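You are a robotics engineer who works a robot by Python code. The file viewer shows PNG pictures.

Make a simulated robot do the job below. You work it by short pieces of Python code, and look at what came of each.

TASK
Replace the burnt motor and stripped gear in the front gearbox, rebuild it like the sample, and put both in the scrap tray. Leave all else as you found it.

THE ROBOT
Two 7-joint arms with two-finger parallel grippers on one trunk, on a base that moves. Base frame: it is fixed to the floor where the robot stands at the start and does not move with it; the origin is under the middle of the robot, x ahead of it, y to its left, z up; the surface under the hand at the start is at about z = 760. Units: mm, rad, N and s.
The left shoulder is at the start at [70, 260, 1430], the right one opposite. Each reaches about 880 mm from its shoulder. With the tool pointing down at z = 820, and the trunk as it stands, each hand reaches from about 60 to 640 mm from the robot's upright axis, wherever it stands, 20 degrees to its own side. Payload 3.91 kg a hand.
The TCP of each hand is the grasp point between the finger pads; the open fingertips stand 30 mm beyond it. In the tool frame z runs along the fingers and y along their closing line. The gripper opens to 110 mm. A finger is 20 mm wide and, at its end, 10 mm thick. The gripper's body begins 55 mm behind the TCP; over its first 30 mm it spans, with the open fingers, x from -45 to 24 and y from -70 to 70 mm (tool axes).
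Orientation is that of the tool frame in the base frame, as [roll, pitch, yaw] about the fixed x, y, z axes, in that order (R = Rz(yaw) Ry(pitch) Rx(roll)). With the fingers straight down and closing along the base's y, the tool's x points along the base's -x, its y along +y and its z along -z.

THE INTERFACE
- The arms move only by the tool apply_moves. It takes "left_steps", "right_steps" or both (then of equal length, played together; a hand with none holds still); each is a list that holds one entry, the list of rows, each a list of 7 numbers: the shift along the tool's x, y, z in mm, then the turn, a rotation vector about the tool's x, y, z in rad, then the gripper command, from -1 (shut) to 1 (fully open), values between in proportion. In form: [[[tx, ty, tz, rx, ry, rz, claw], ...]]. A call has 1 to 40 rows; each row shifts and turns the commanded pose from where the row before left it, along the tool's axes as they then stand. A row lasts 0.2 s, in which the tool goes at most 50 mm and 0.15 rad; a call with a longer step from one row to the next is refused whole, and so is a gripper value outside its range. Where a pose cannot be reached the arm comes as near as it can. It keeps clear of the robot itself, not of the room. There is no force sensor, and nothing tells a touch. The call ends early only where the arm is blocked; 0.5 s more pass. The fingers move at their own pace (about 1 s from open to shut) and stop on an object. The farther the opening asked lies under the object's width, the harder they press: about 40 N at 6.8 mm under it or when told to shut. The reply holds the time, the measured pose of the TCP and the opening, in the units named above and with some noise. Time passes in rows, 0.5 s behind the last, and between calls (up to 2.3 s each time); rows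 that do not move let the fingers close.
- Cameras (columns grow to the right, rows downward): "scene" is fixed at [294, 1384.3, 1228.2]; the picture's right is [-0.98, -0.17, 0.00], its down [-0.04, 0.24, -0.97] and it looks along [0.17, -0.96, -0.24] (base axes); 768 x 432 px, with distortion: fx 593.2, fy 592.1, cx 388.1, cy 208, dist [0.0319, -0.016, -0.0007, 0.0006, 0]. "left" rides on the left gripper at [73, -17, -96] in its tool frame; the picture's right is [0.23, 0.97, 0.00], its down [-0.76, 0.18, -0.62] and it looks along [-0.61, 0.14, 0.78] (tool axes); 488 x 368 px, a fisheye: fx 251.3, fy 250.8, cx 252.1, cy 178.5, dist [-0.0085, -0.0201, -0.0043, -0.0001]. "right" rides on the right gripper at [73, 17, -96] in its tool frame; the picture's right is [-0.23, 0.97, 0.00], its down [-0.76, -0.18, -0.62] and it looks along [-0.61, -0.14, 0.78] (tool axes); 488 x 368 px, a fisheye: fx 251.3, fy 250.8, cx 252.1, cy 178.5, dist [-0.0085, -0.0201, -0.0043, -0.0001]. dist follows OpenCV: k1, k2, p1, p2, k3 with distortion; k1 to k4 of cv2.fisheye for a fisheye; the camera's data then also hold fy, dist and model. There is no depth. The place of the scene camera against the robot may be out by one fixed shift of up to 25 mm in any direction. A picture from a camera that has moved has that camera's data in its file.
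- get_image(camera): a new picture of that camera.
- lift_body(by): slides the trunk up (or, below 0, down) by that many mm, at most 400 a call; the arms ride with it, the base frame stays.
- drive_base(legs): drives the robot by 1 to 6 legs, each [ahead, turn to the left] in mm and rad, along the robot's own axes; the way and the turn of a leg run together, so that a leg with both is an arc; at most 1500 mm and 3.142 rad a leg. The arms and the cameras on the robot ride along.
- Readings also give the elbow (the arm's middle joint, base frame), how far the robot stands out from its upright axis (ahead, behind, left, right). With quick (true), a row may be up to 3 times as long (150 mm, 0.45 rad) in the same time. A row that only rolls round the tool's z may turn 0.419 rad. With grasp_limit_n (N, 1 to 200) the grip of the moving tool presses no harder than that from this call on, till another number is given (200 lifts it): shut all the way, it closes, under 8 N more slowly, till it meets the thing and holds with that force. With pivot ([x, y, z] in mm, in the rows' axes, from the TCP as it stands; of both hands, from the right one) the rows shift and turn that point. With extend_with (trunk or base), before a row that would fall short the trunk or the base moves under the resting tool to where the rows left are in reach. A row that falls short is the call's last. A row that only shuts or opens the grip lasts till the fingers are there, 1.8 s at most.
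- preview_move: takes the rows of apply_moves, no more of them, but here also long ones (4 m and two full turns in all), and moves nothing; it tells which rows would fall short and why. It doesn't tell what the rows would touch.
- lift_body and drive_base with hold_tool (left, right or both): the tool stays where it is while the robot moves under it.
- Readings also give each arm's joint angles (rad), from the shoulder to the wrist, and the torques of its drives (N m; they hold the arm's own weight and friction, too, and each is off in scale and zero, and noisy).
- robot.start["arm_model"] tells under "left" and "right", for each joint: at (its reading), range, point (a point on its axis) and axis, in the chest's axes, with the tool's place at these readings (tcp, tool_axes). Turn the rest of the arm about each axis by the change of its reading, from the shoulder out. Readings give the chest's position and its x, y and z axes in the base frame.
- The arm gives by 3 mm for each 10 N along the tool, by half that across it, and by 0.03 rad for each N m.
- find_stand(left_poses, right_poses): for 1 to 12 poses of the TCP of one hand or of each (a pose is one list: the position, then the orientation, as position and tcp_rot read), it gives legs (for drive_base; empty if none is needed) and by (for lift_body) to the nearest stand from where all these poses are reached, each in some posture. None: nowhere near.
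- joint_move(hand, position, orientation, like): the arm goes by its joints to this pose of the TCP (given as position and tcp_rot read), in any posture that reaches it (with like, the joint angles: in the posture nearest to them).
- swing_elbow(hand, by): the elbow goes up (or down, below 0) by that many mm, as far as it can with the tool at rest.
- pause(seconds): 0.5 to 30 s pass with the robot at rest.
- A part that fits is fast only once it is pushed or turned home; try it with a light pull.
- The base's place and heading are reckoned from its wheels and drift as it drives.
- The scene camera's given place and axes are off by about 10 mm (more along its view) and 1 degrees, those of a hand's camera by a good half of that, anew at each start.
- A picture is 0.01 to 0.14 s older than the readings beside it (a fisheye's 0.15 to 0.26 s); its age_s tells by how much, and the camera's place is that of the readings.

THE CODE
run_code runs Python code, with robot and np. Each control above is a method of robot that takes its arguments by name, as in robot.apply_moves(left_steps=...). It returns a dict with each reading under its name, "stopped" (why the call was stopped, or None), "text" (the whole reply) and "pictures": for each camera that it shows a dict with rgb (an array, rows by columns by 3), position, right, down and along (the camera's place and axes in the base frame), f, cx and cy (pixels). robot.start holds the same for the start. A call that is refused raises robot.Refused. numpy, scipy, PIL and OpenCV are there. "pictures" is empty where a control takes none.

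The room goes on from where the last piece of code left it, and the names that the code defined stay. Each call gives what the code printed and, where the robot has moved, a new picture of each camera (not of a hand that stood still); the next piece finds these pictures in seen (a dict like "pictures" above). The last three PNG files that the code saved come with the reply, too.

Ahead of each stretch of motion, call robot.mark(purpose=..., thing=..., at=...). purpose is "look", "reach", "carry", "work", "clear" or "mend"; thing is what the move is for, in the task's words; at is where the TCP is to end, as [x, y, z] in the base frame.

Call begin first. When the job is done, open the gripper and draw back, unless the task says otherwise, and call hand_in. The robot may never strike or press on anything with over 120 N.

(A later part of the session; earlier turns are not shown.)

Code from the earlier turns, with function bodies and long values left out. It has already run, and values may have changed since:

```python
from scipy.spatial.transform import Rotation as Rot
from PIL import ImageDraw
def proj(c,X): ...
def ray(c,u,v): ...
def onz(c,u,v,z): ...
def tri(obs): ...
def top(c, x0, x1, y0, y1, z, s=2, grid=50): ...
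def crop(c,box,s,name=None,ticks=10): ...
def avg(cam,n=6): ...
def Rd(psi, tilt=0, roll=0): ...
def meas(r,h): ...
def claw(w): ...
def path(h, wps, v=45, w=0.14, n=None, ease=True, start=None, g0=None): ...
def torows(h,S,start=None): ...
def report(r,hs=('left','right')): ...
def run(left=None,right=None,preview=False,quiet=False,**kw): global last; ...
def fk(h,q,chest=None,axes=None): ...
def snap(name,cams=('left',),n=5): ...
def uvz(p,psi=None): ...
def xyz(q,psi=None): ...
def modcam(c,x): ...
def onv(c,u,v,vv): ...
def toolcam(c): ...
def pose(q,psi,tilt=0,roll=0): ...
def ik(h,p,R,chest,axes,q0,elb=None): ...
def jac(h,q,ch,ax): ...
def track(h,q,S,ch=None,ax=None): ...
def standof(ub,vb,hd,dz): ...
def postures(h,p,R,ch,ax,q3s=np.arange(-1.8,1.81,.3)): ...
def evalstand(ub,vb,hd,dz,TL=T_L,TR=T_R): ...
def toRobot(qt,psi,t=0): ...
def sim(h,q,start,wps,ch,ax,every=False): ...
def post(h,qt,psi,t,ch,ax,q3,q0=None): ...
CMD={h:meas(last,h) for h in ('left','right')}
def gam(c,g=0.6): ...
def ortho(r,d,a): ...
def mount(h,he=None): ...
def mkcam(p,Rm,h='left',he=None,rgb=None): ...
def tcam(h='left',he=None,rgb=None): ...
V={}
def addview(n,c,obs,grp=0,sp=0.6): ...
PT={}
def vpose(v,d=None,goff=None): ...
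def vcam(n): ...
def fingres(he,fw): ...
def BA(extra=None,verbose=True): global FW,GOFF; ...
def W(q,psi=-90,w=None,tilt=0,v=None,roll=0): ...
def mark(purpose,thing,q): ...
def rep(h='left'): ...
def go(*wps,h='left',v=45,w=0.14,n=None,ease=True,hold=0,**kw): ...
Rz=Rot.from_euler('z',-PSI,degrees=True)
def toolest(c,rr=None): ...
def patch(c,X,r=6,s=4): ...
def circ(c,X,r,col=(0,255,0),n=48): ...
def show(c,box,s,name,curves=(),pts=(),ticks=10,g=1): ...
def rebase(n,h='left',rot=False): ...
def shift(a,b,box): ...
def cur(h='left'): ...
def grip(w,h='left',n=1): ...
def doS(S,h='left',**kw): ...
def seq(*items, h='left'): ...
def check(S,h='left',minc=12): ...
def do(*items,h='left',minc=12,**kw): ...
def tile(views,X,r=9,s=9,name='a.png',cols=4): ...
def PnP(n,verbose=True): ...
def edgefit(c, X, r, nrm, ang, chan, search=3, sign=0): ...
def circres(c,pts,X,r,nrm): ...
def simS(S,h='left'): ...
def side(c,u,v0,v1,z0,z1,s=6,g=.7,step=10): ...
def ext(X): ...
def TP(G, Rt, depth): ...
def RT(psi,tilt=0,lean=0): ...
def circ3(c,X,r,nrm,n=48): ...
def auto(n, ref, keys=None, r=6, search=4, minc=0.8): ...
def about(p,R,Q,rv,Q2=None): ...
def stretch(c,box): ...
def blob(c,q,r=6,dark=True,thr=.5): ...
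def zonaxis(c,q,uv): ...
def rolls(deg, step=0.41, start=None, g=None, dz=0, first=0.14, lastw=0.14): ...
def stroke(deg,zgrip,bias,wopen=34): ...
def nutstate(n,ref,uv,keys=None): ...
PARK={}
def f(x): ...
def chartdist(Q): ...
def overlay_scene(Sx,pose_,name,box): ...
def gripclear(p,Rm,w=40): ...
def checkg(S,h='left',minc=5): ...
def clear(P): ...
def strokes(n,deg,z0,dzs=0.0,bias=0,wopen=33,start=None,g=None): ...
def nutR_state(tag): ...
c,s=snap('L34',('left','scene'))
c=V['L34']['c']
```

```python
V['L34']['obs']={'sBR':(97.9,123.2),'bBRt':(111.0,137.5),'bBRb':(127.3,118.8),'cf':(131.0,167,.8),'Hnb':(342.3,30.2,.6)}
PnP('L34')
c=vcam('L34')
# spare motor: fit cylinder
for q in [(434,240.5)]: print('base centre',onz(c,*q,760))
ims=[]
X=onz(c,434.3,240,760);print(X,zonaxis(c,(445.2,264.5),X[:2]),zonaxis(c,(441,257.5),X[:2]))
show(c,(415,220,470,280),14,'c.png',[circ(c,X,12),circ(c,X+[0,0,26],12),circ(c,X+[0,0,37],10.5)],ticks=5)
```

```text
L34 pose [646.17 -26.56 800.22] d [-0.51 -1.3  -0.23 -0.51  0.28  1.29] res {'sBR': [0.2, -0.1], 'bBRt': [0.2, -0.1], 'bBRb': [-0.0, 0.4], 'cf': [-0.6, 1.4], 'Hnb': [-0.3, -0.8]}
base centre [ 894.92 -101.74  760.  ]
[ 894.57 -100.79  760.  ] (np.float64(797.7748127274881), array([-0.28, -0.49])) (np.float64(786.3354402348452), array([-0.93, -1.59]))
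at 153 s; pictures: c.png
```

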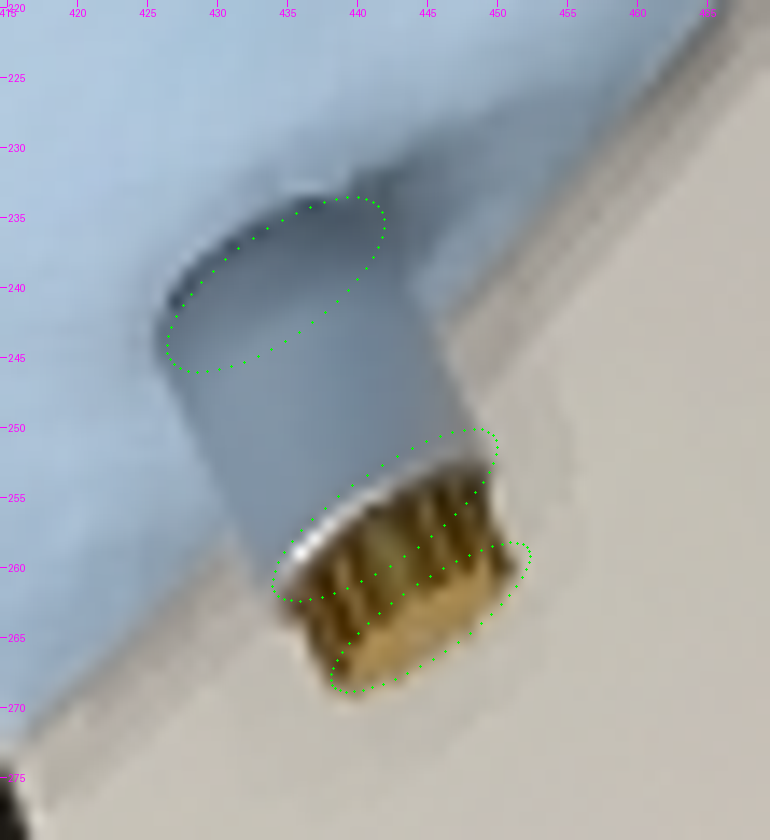

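```python
PT['sm']=np.array([894.6,-101.,797.7])
do(('m',[W((646.5,-27,794.3),-89.8)],dict(v=3.5)),('g',52),('h',1))
PARK['plate']=CMD['left']
c,=snap('L35');addview('L35',c,{},sp=1.5);print(auto('L35','L34',search=6));PnP('L35')
show(vcam('L35'),(0,0,488,368),2,'b.png')
mark('reach','blue gear',(526.4,40.4,848))
do(('m',[W((646.5,-27,815),-89.8,v=20),W((632,-15,850),-89.8,58),W((575,25,880),-90,70),W((526.4,40.4,878),-90,76,v=25),W((526.4,40.4,866),-90,76,v=10)],dict(v=35)),('h',1))
c,=snap('L36');addview('L36',c,{},sp=1.5)
show(vcam('L36'),(0,0,488,368),2,'a.png',pts=PT)
```

```text
l cmd [646.5 -27.  794.3] err [-1.67 -0.97  0.3 ] fkerr [-2.74  2.07 -0.12] rot [-0.09 -0.2   0.25] w 52.1 q [0.58, 0.76, -1.49, 1.58, -0.85, -0.66, 1.08] tq [12.3, 3.94, 6.54, 5.14, 0.18, -0.02, 0.01] t 154.3
{'sBR': (93.86208507791054, 129.12012752936877), 'bBRt': (107.70534330776103, 143.90334785221776), 'bBRb': (124.79918669181953, 123.73366662493629), 'cf': (129.40575962808597, 173.1748974511129, 0.8), 'Hnb': (349.50773836123045, 32.246929006013836, 0.6)}
L35 pose [644.84 -26.75 793.01] d [ 0.29 -0.56 -1.22 -0.49  0.22  1.28] res {'sBR': [0.2, -0.1], 'bBRt': [0.2, -0.1], 'bBRb': [-0.0, 0.3], 'cf': [-0.7, 1.2], 'Hnb': [-0.3, -0.9]}
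l cmd [526.4  40.4 866. ] err [ 0.49 -2.73 -0.7 ] fkerr [-1.26 -0.14 -0.57] rot [-0.12 -0.35  0.22] w 75.5 q [0.45, 0.94, -1.56, 2.1, -0.88, -0.97, 1.33] tq [6.4, 4.37, 4.62, 6.58, 0.16, -0.01, 0.01] t 156.5
at 157 s; pictures: scene, left, b.png, a.png
```

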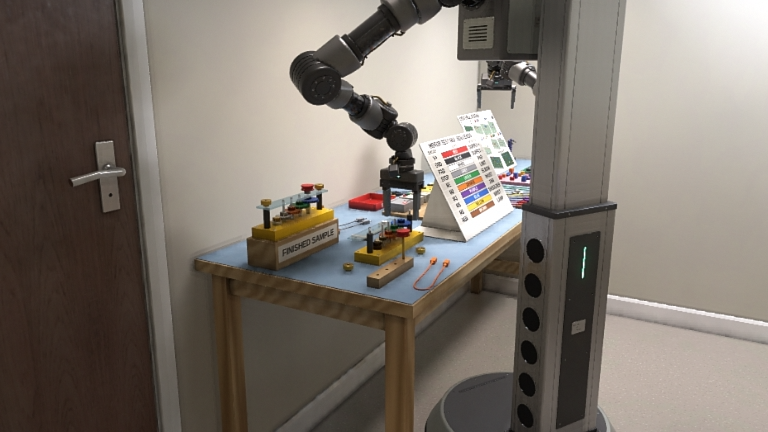

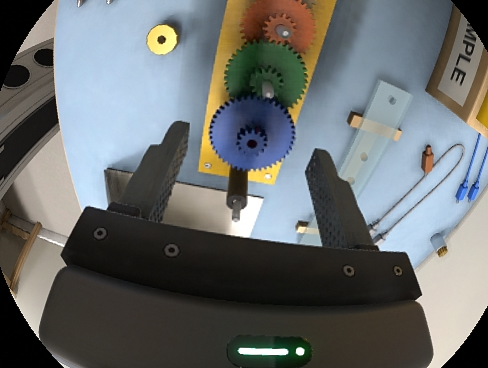

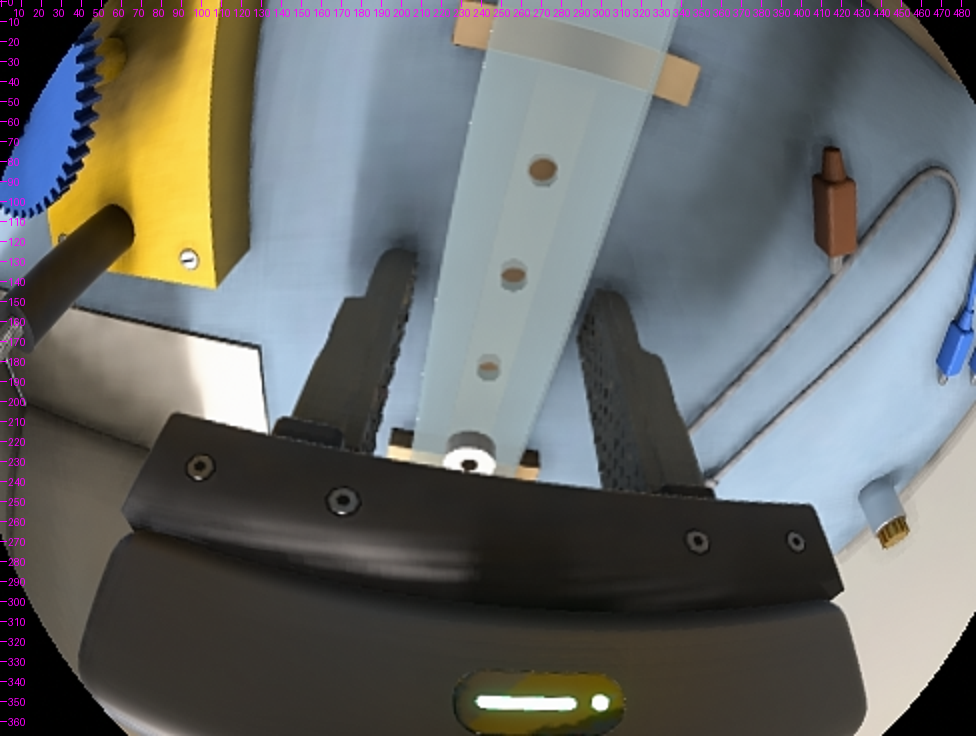

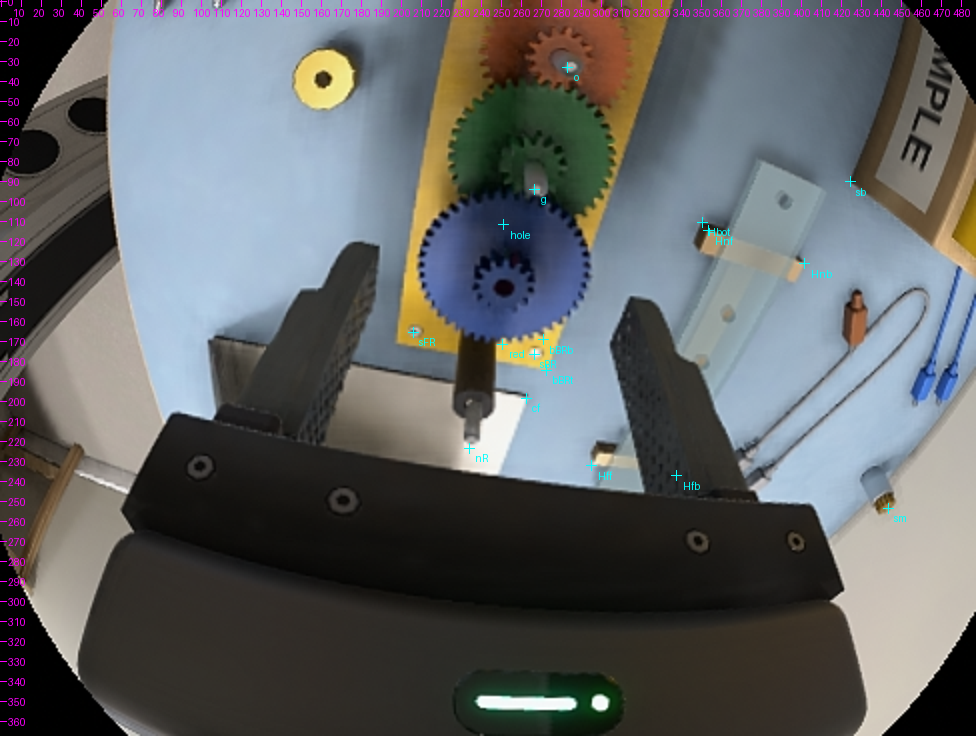

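```python
c=vcam('L36')
show(c,(195,10,315,130),8,'a.png',pts=PT,ticks=5,g=.7)
show(c,(195,110,315,230),8,'b.png',pts=PT,ticks=5,g=.7)
show(c,(335,70,445,150),8,'c.png',pts=PT,ticks=5)
```

```text
at 157 s; pictures: a.png, b.png, c.png
```

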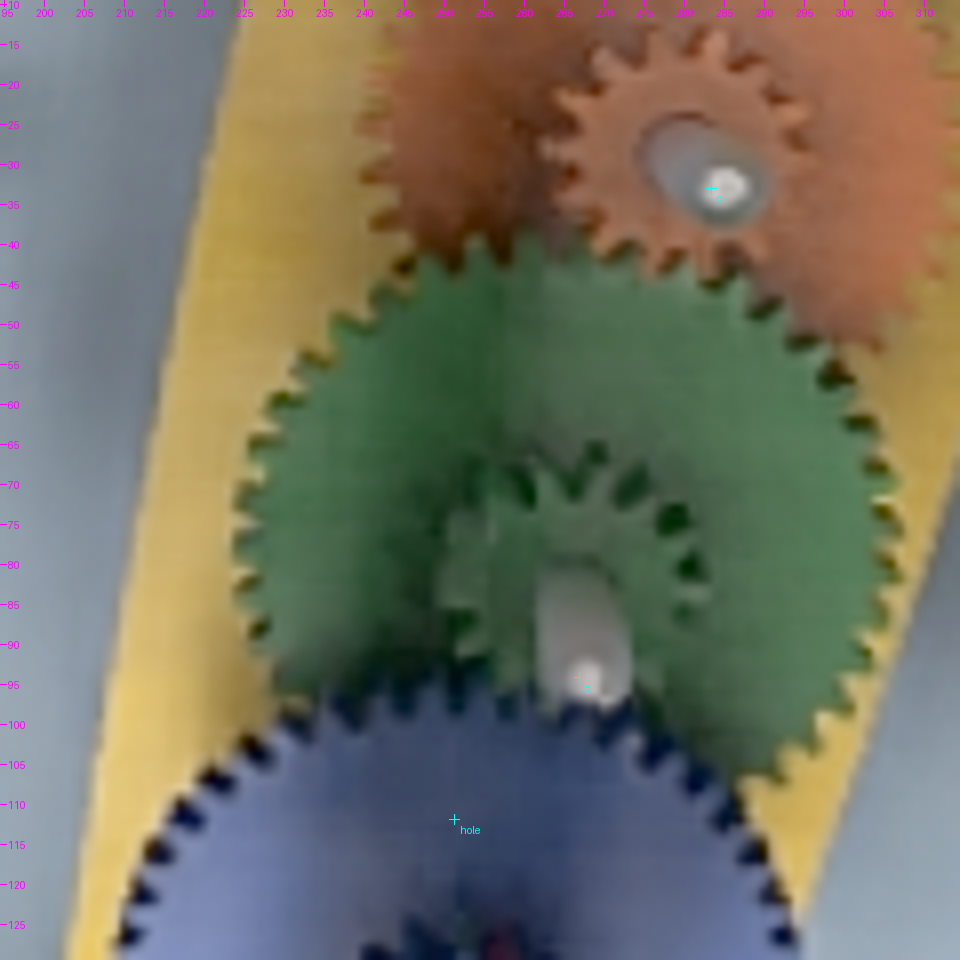

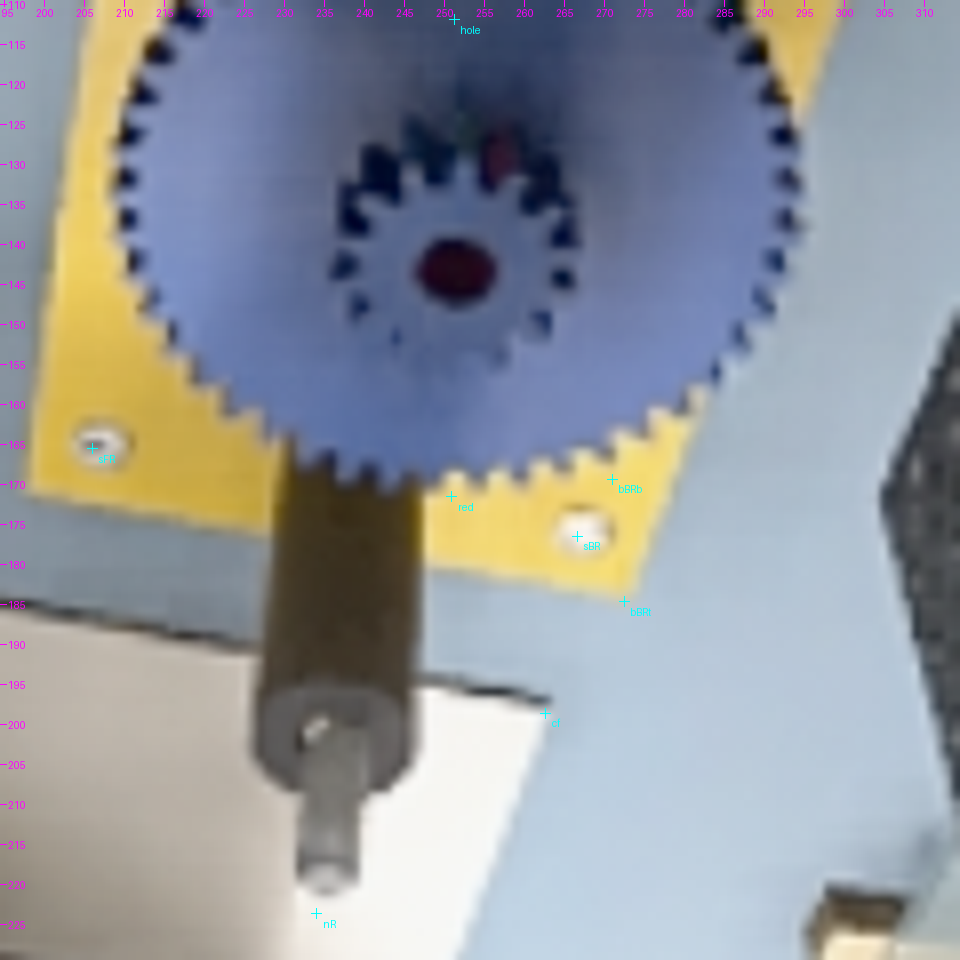

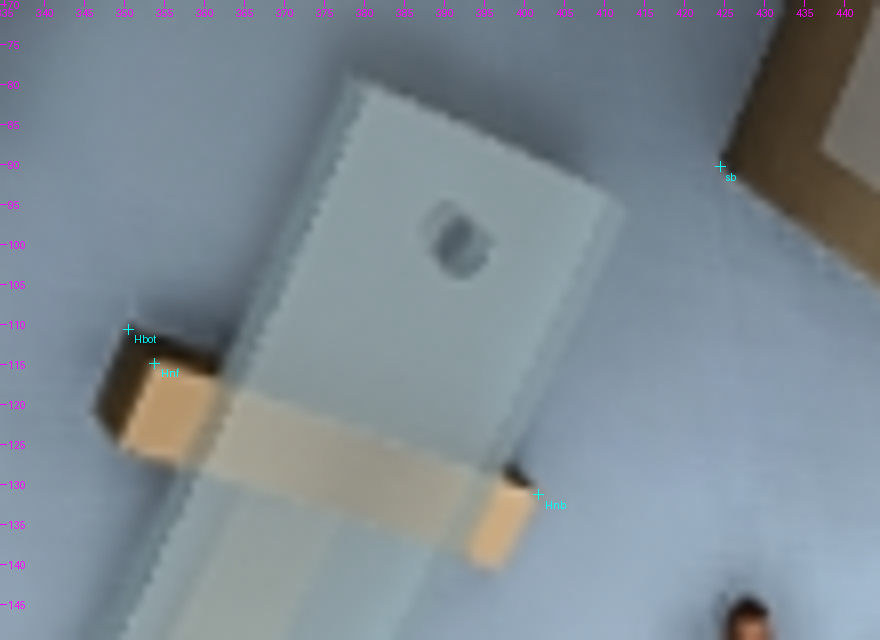

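```python
V['L36']['obs']={'o':(285.0,32.8),'g':(267.7,94.4),'sFR':(207.0,165.0),'sBR':(267.1,176.1),'bBRt':(273.4,184.2),'cf':(263.3,197.2,.8),'Hbot':(350.5,109.8),'Hnf':(354,114.6),'Hnb':(401.7,130.5),'sb':(424.6,89.8)}
PnP('L36');c=vcam('L36')
print('blue hole',onz(c,251.5,143.3,832),zonaxis(c,(251.5,143.3),(526.4,40.4)))
print('stud tip',zonaxis(c,(235.3,218.8),(526.4,-11.5)))
print('green pinion hole',zonaxis(c,(266.7,84.3),PT['g'][:2]),'orange',zonaxis(c,(280.2,29.5),PT['o'][:2]))
def topg(c,X,r=34,s=12,g=.6,rr=()):
    im=top(dict(c,rgb=gam(c,g)),X[0]-r,X[0]+r,X[1]-r,X[1]+r,X[2],s,0);d=ImageDraw.Draw(im);m=r*s
    for q in rr: d.ellipse([m-q*s,m-q*s,m+q*s,m+q*s],outline=(255,0,255))
    d.line([m-6,m,m+6,m],fill=(255,255,0));d.line([m,m-6,m,m+6],fill=(255,255,0));return im
topg(c,(526.4,40.4,823),rr=(28.5,)).save('a.png');topg(c,(526.4,76.8,815),rr=(26,)).save('b.png')
```

```text
L36 pose [525.38  38.93 866.15] d [-0.65 -0.09  0.79 -0.71 -1.13 -0.52] res {'o': [-0.5, 0.2], 'g': [0.3, -0.6], 'sFR': [-0.1, 0.1], 'sBR': [0.3, -0.2], 'bBRt': [-0.3, -0.1], 'cf': [-0.1, 0.9], 'Hbot': [0.3, 0.4], 'Hnf': [0.1, -0.2], 'Hnb': [0.2, 0.3], 'sb': [-0.1, 0.2]}
blue hole [526.11  39.86 832.  ] (np.float64(832.7664442679622), array([-0.39, -0.09]))
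stud tip (np.float64(849.2263502027837), array([-0.08, -0.01]))
green pinion hole (np.float64(824.6323322312535), array([0.18, 0.08])) orange (np.float64(820.9751067528608), array([0.05, 0.11]))
at 157 s; pictures: a.png, b.png
```

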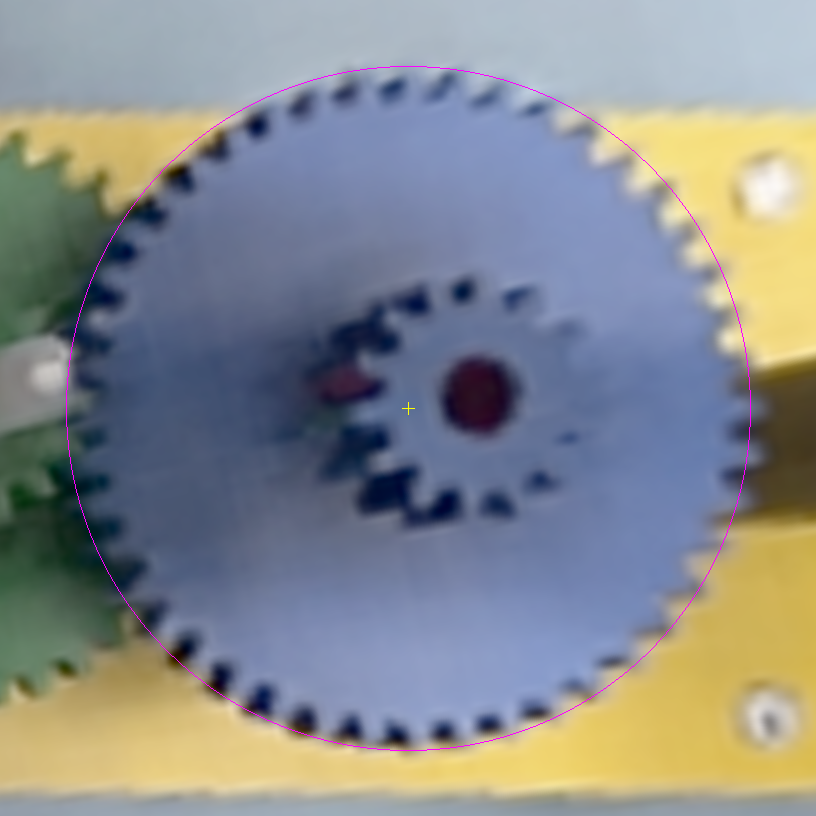

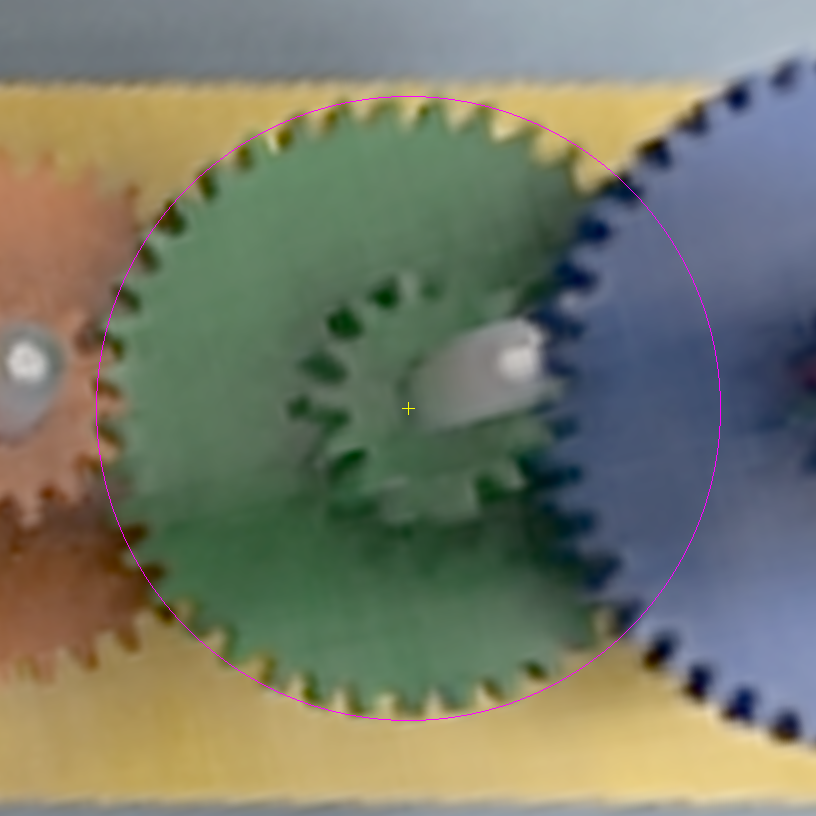

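```python
def look(n,ref,keys=None,sp=1.5,search=6,verbose=True,useR=True):
    c,=snap(n);addview(n,c,{},sp=sp)
    auto(n,ref,keys,search=search);p,R=PnP(n,verbose)
    print(n,'true',p,'true-cmd',p-cur(),'rot',np.degrees((Rot.from_matrix(R)*(Rz*CMD['left'][1]).inv()).as_rotvec()),'nobs',len(V[n]['obs']))
    return vcam(n)
do(('m',[W((527.0,41.3,848.6),-90,72)],dict(v=8)),('h',1))
c=look('L37','L36')
print('blue hole',onz(c,*blob(c,proj(c,np.array([526.1,40,832.5])),8),832.5))
show(c,(130,30,380,240),4,'a.png',[circ(c,(526.1,40,823),28.5)],pts=PT,g=.7)
```

```text
l cmd [527.   41.3 848.6] err [-0.54 -2.29  0.  ] fkerr [-2.08  1.   -0.26] rot [-0.08 -0.23  0.17] w 72.5 q [0.42, 0.93, -1.56, 2.04, -0.79, -0.95, 1.22] tq [6.26, 5.24, 4.39, 7.37, 0.2, 0.04, 0.03] t 158.0
L37 pose [525.33  39.82 847.46] d [-0.38 -1.17 -1.11 -0.87 -0.44 -1.08] res {'o': [-0.5, 0.3], 'g': [1.0, -0.6], 'sFR': [-0.2, -0.1], 'bBRt': [-0.2, -0.2], 'cf': [-0.0, 1.0], 'Hbot': [0.1, 0.3], 'Hnf': [0.0, 0.1], 'Hnb': [0.1, 0.4], 'sb': [-0.2, -0.1]}
L37 true [525.33  39.82 847.46] true-cmd [-1.67 -1.48 -1.14] rot [-0.12 -0.16 -0.03] nobs 9
blue hole [526.1   40.17 832.5 ]
at 158 s; pictures: scene, left, a.png
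```

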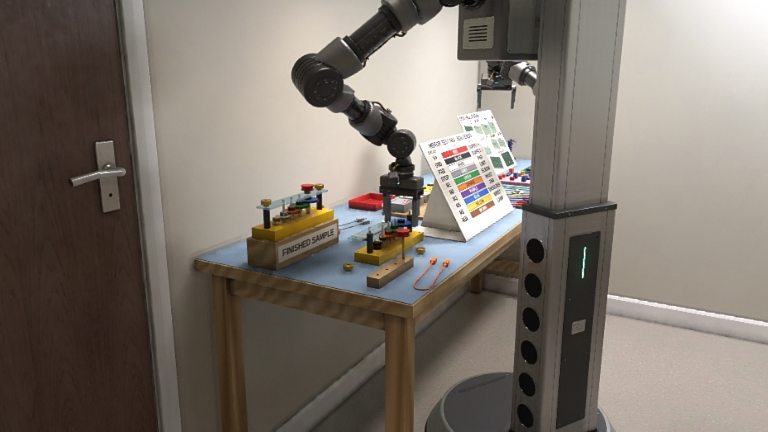

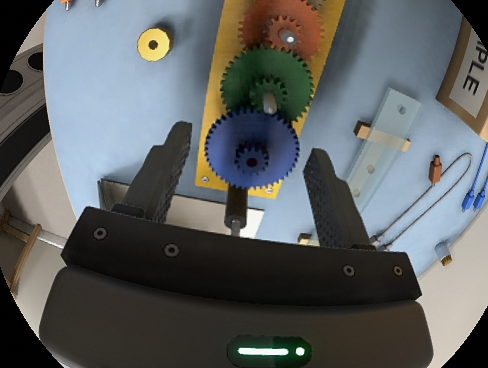

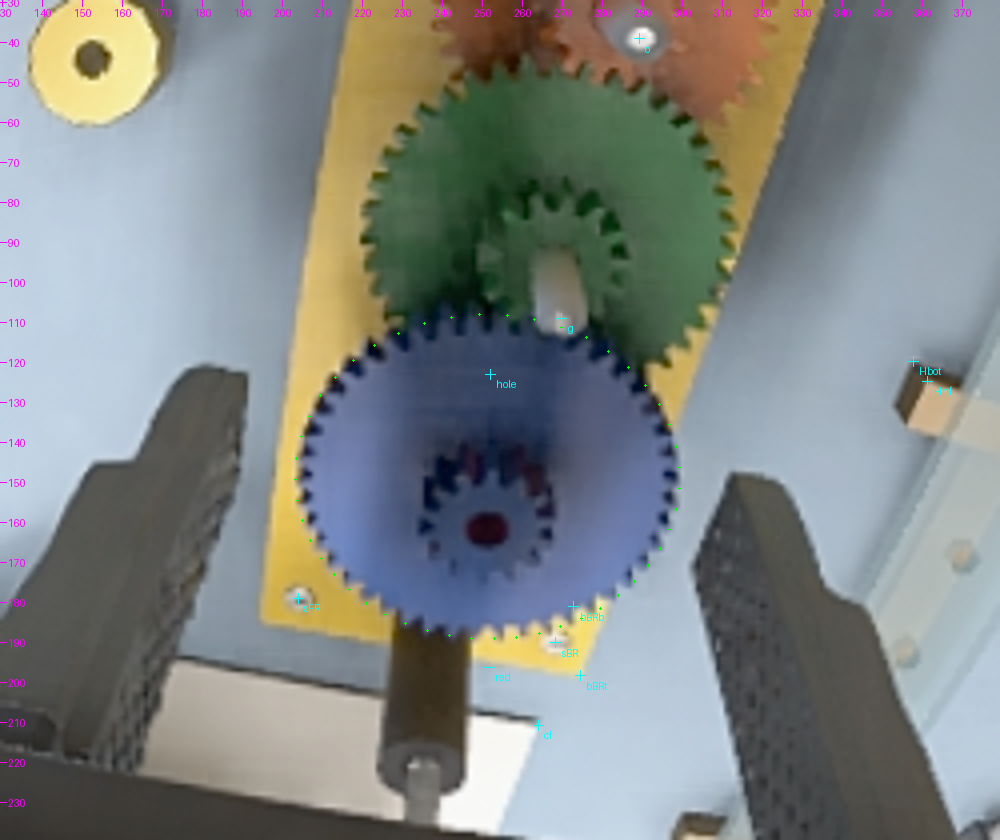

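```python
do(('m',[W((528.1,41.5,849.0),-90,66)],dict(v=8)),('g',0),('h',1))
c=look('L38','L37',['o','g','Hbot','Hnf','Hnb','sb','sFR','cf'])
print('blue hole',onz(c,*blob(c,proj(c,np.array([526.1,40,832.5])),8),832.5))
mark('carry','blue gear',(620,135,791))
do(('m',[W((527.6,41.2,858),-90,v=3.5),W((526.8,40.8,880),-90,v=9)]),('h',1))
c=look('L39','L36',['o','Hbot','Hnf','Hnb','sb'])
s,=snap('S39',('scene',))
show(c,(130,30,380,240),4,'a.png',pts=PT,g=.7)
crop(s,(360,190,430,260),12,'b.png',5)
```

```text
l cmd [528.1  41.5 849. ] err [-0.16 -0.55 -0.7 ] fkerr [-1.96  0.97 -1.34] rot [-0.08 -0.18  0.1 ] w 52.0 q [0.42, 0.94, -1.56, 2.03, -0.78, -0.95, 1.22] tq [6.63, 4.93, 3.97, 6.77, 0.1, -0.08, 0.12] t 159.4
L38 pose [527.18  41.15 847.58] d [ 0.35 -0.5  -0.31 -1.13 -0.74 -0.42] res {'o': [-0.6, 0.2], 'g': [0.7, -0.6], 'cf': [-0.5, 0.8], 'Hbot': [0.1, 0.2], 'Hnf': [-0.0, 0.0], 'Hnb': [0.1, 0.3], 'sb': [-0.2, -0.0]}
L38 true [527.18  41.15 847.58] true-cmd [-0.92 -0.35 -1.42] rot [-0.11 -0.12 -0.01] nobs 7
blue hole [526.98  40.41 832.5 ]
l cmd [526.8  40.8 880. ] err [0.23 0.7  1.9 ] fkerr [-1.21  2.31  0.14] rot [-0.05 -0.24  0.04] w 52.0 q [0.47, 0.95, -1.55, 2.15, -0.97, -0.97, 1.4] tq [7.35, 4.44, 4.39, 6.8, 0.07, 0.02, 0.11] t 161.2
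L39 pose [525.93  41.66 880.26] d [-0.38 -0.69 -0.39 -0.12 -0.02  0.06] res {'o': [-0.1, 0.0], 'Hbot': [0.4, 0.3], 'Hnf': [-0.0, -0.4], 'Hnb': [-0.0, 0.2], 'sb': [-0.3, -0.0]}
L39 true [525.93  41.66 880.26] true-cmd [-0.87  0.86  0.26] rot [-0.01 -0.08 -0.  ] nobs 5
at 161 s; pictures: scene, left, a.png, b.png
```

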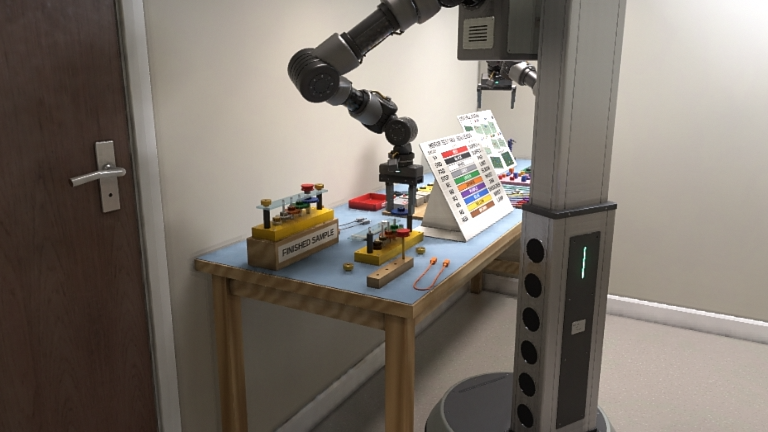

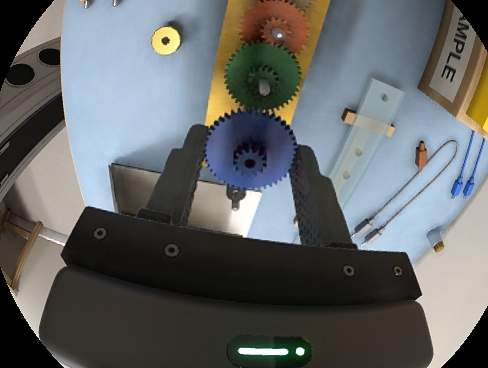

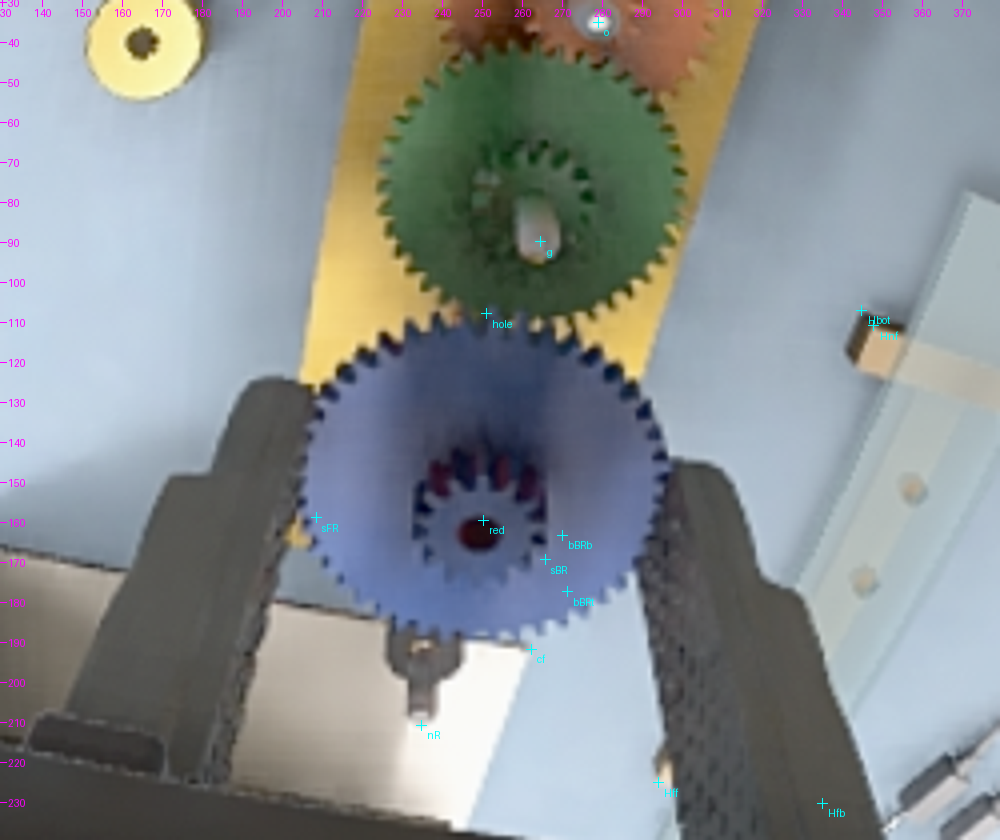

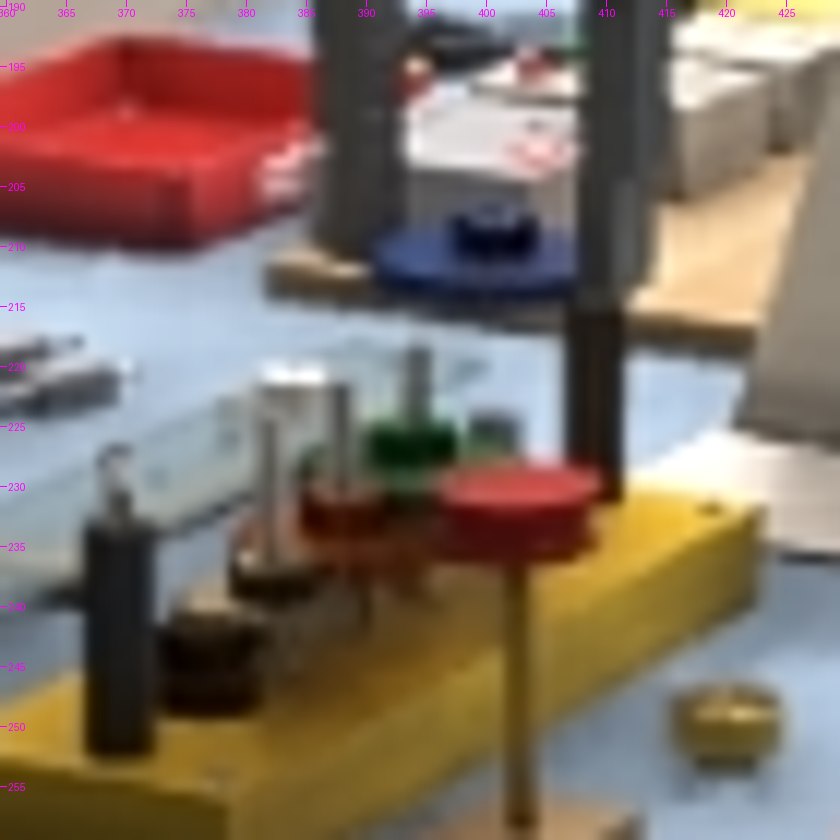

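```python
do(('m',[W((590,85,880),-90),W((620,135,842),-90),W((620,135,805),-90,v=22),W((620,135,791.6),-90,v=6)],dict(v=38)),('h',1))
c,=snap('L40');addview('L40',c,{},sp=1.5)
show(vcam('L40'),(0,0,488,368),2,'a.png',pts=PT)
```

```text
l cmd [620.  135.  791.6] err [ 1.78 -2.27 -0.3 ] fkerr [-1.93  0.62 -0.5 ] rot [-0.06 -0.13  0.05] w 52.0 q [0.37, 1.07, -1.53, 1.68, -0.48, -0.56, 0.79] tq [5.67, 7.37, 4.15, 4.39, 0.19, -0.14, 0.05] t 163.3
at 163 s; pictures: scene, left, a.png
```

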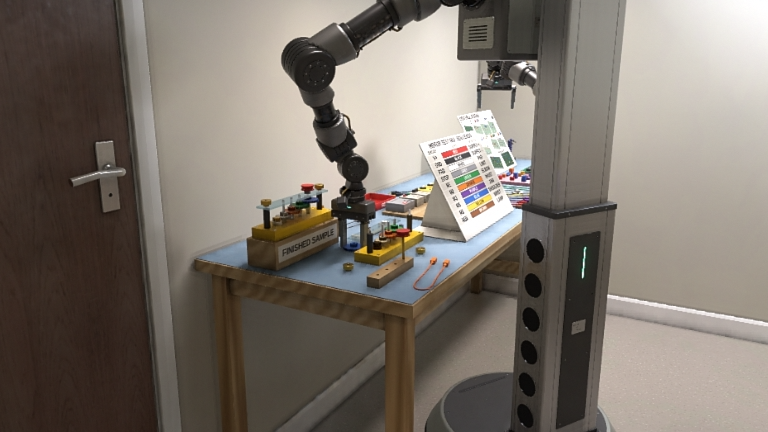

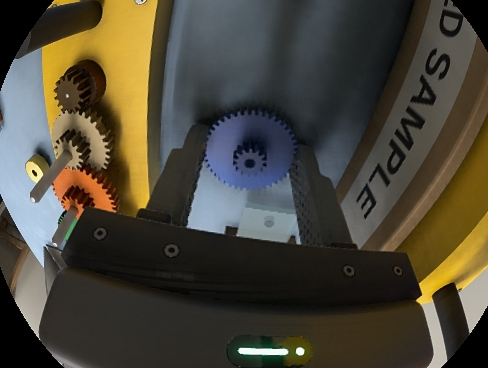

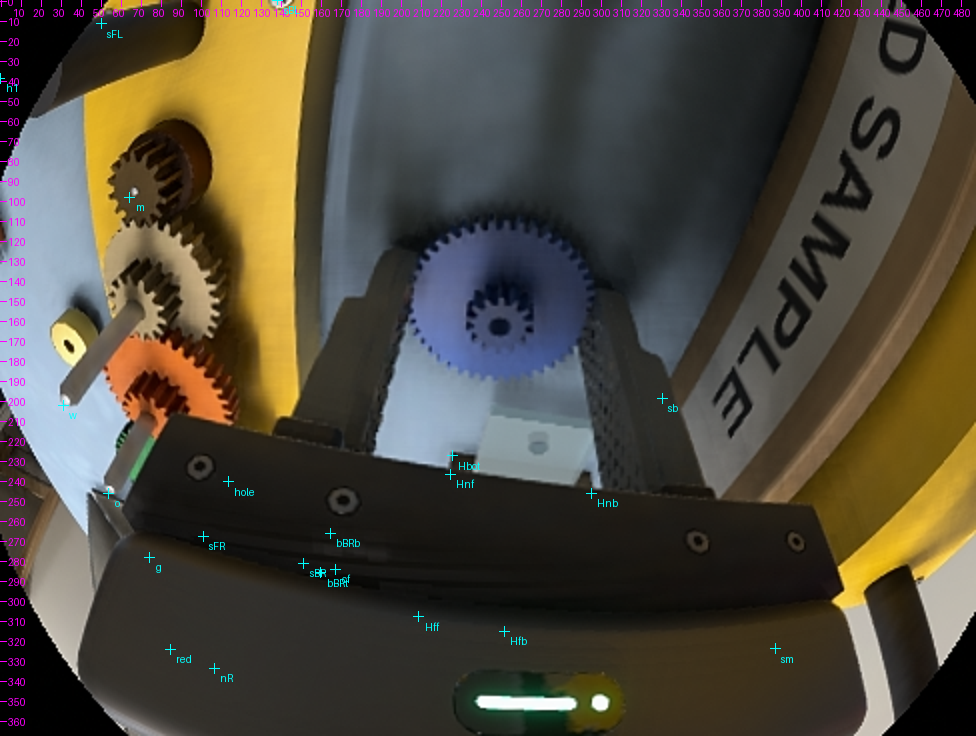

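```python
c=vcam('L40')
show(c,(35,50,135,180),8,'a.png',pts=PT,g=.6,ticks=5)
show(c,(20,150,130,260),8,'b.png',pts=PT,g=.7,ticks=5)
show(c,(210,200,310,250),8,'c.png',pts=PT,g=.7,ticks=5)
```

```text
at 163 s; pictures: a.png, b.png, c.png
```

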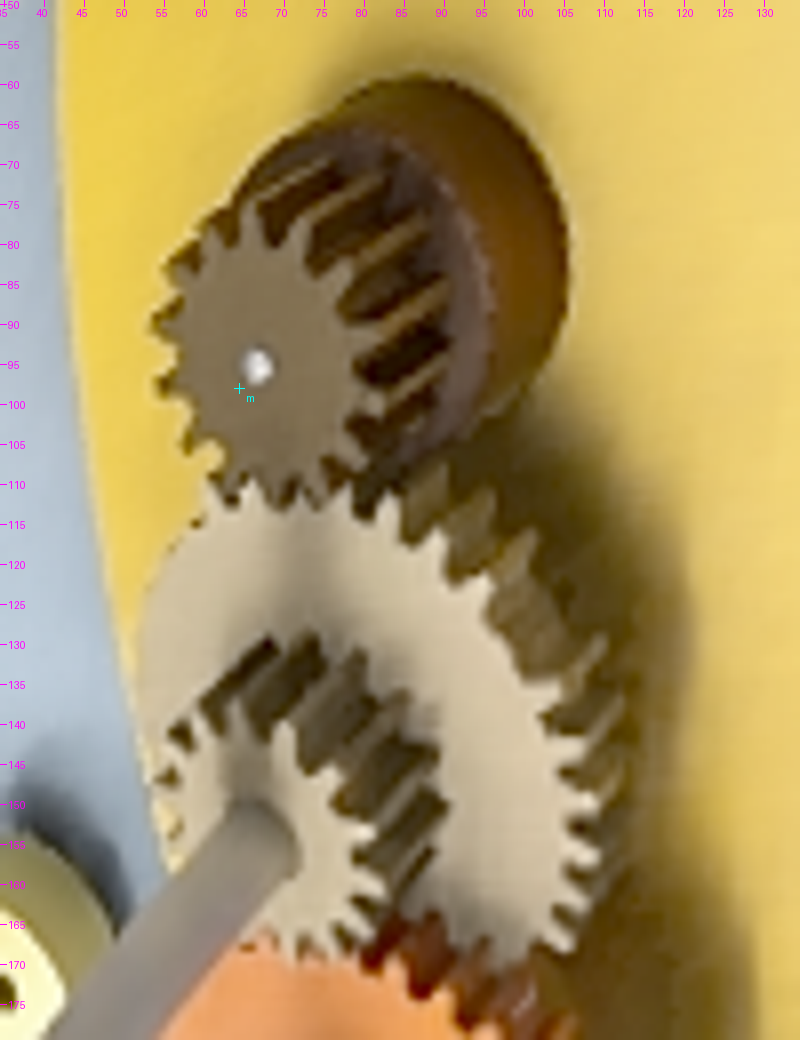

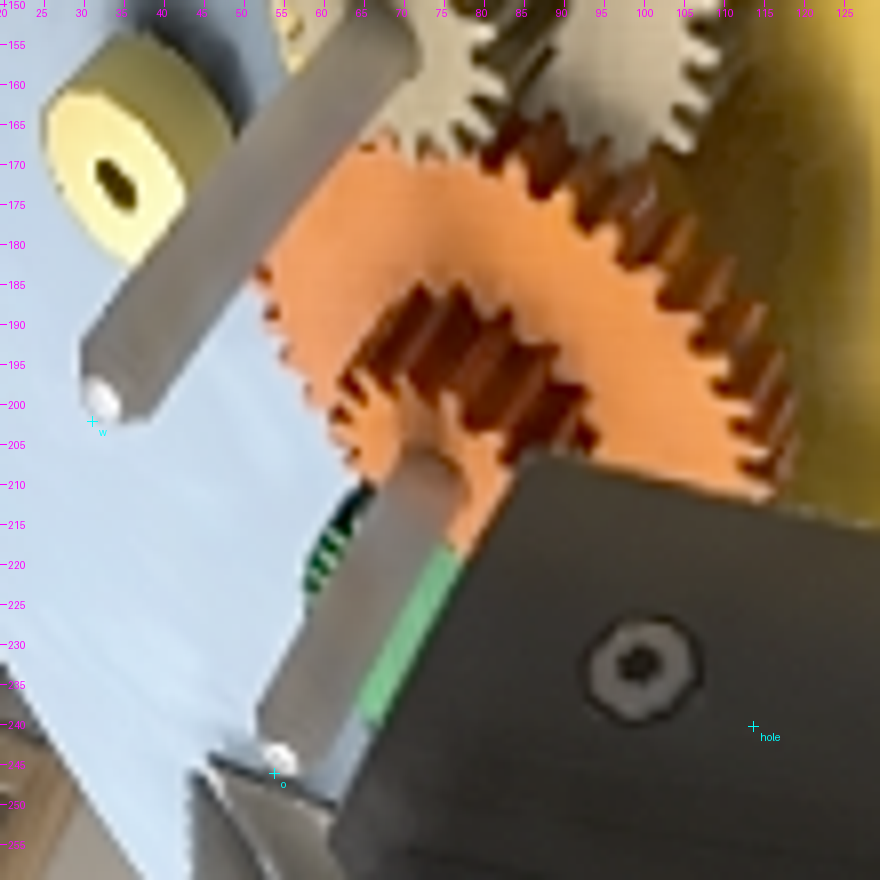

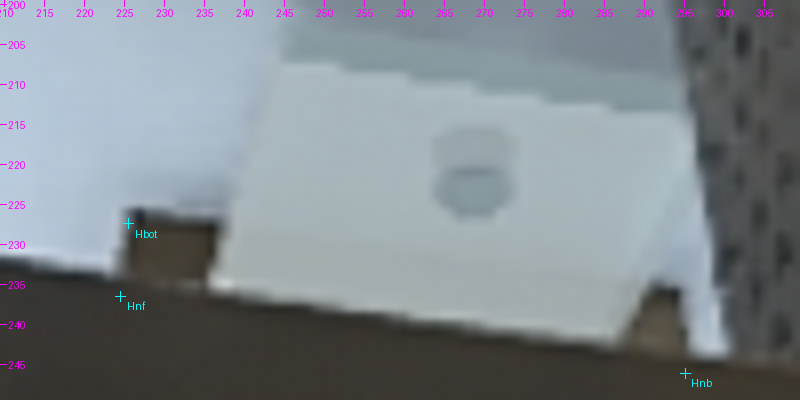

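```python
V['L40']['obs']={'w':(32.2,199.6),'o':(54.3,244.2),'m':(66.8,95.2,.6),'Hbot':(225.5,225.4)}
PnP('L40');c=vcam('L40')
print('m',zonaxis(c,(66.8,95.2),(526.1,170)))
M=np.array([526.1,169.7,0]);Wc=np.array([526.2,141.5,0]);O=np.array([526.1,110.1,0])
z=lambda X,h:X+[0,0,h]
show(c,(35,50,135,180),8,'a.png',[circ(c,z(M,784),12.5),circ(c,z(M,791),12.5),circ(c,z(M,801.5),10),circ(c,z(Wc,799),21),circ(c,z(Wc,793),21),circ(c,z(Wc,809),10)],g=.6,ticks=5)
show(c,(20,150,130,260),8,'b.png',[circ(c,z(O,807),23.7),circ(c,z(O,801),23.7),circ(c,z(O,817),10)],g=.7,ticks=5)
```

```text
L40 pose [619.59 133.65 792.27] d [-0.15 -0.6   1.18 -0.4  -0.76  0.63] res {'w': [-0.1, -0.2], 'o': [0.2, -0.4], 'm': [-0.9, 0.6], 'Hbot': [0.4, 0.5]}
m (np.float64(801.5614504131984), array([-0.01,  0.02]))
at 163 s; pictures: a.png, b.png
```

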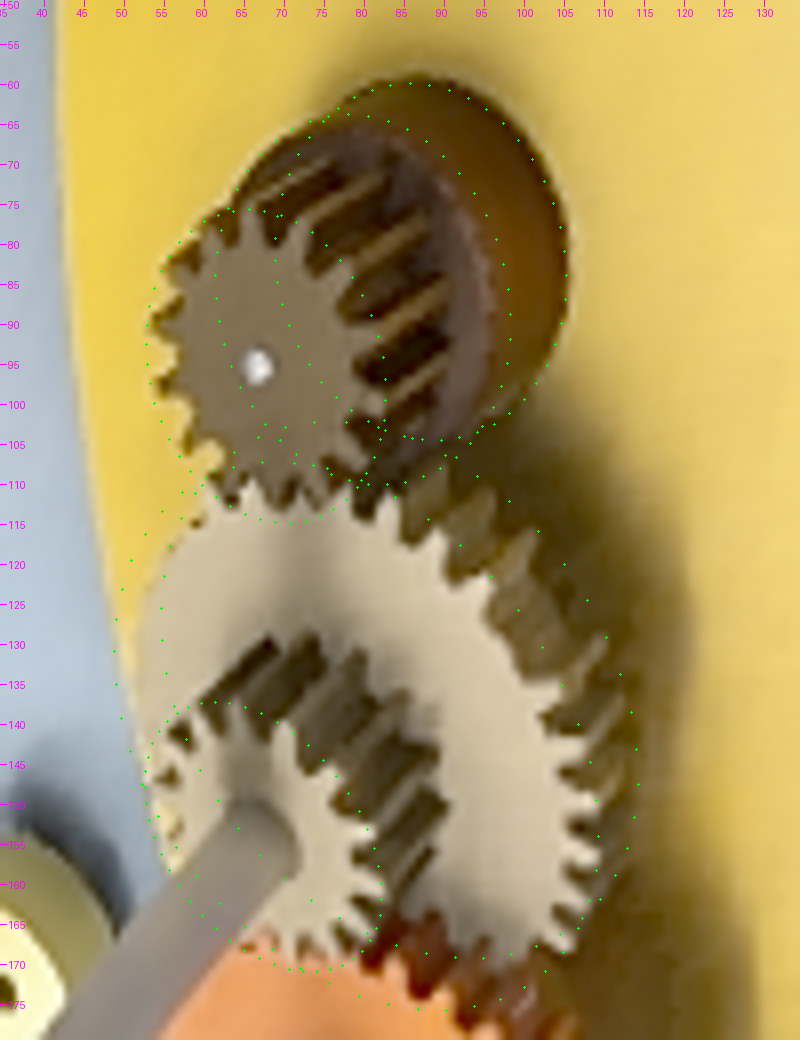

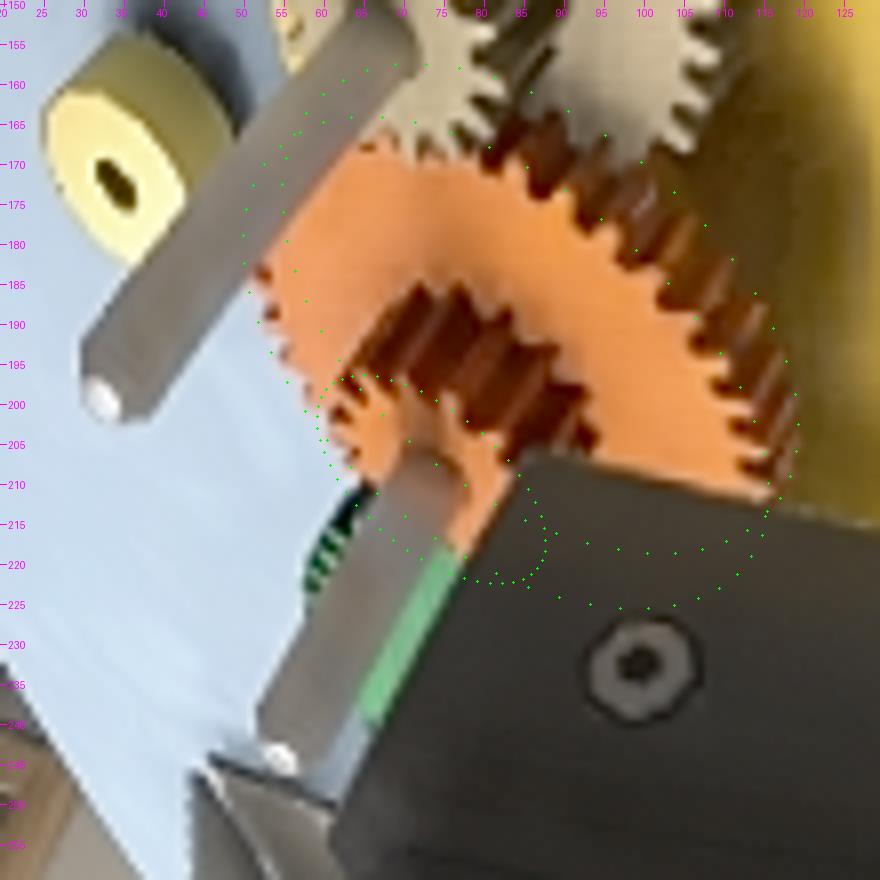

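```python
do(('m',[W((620,135,790.2),-90)],dict(v=5)),('g',66),('h',1))
PARK['blue']=CMD['left'];c=look('L41','L40')
print('blue hole',onz(c,*blob(c,proj(c,np.array([619.5,133.5,775.5])),8),775.5))
show(c,(130,30,380,240),4,'b.png',g=.7)
mark('reach','green gear',(526.4,76.8,840))
do(('m',[W((620,135,815),-90,v=24),W((615,130,855),-90),W((580,105,884),-90,68),W((526.8,77.3,882),-90,68,v=30),W((527.4,77.8,858),-90,68,v=14)],dict(v=40)),('h',1))
c=look('L42','L36',['o','g','w','sFR','sBR','bBRt','Hbot','Hnf','Hnb','sb'])
show(c,(0,0,488,368),2,'a.png',[circ(c,(526.4,76.8,815),26),circ(c,(526.4,40.4,817),6.3)],pts=PT,g=.8)
```

```text
l cmd [620.  135.  790.2] err [-0.09 -2.66 -0.1 ] fkerr [-1.93  0.17 -0.84] rot [-0.12 -0.06  0.07] w 65.9 q [0.37, 1.07, -1.53, 1.67, -0.48, -0.55, 0.78] tq [6.24, 7.35, 4.94, 3.79, 0.11, -0.09, 0.04] t 164.4
L41 pose [619.77 133.79 789.1 ] d [ 0.84 -0.25 -0.45 -1.18 -0.99  0.09] res {'w': [0.2, -0.6], 'm': [-0.7, 0.3], 'Hbot': [0.2, 0.9]}
L41 true [619.77 133.79 789.1 ] true-cmd [-0.23 -1.21 -1.1 ] rot [-0.11 -0.07  0.  ] nobs 3
blue hole [619.4  133.36 775.5 ]
l cmd [527.4  77.8 858. ] err [-0.75 -2.2   1.4 ] fkerr [-1.48  0.23  0.77] rot [-0.02 -0.51  0.06] w 67.2 q [0.36, 1.04, -1.55, 2.08, -0.66, -0.94, 1.09] tq [4.92, 6.66, 3.85, 7.19, 0.13, -0.01, 0.02] t 166.6
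L42 pose [527.17  76.35 860.05] d [ 0.58 -0.62  1.13 -0.12 -0.12  0.08] res {'bBRt': [0.0, -0.0], 'Hbot': [0.4, -0.4], 'Hnf': [-0.2, 0.5], 'Hnb': [-0.1, 0.7], 'sb': [-0.1, -0.6]}
L42 true [527.17  76.35 860.05] true-cmd [-0.23 -1.45  2.05] rot [ 0.02 -0.47  0.03] nobs 5
at 167 s; pictures: scene, left, b.png, a.png
```

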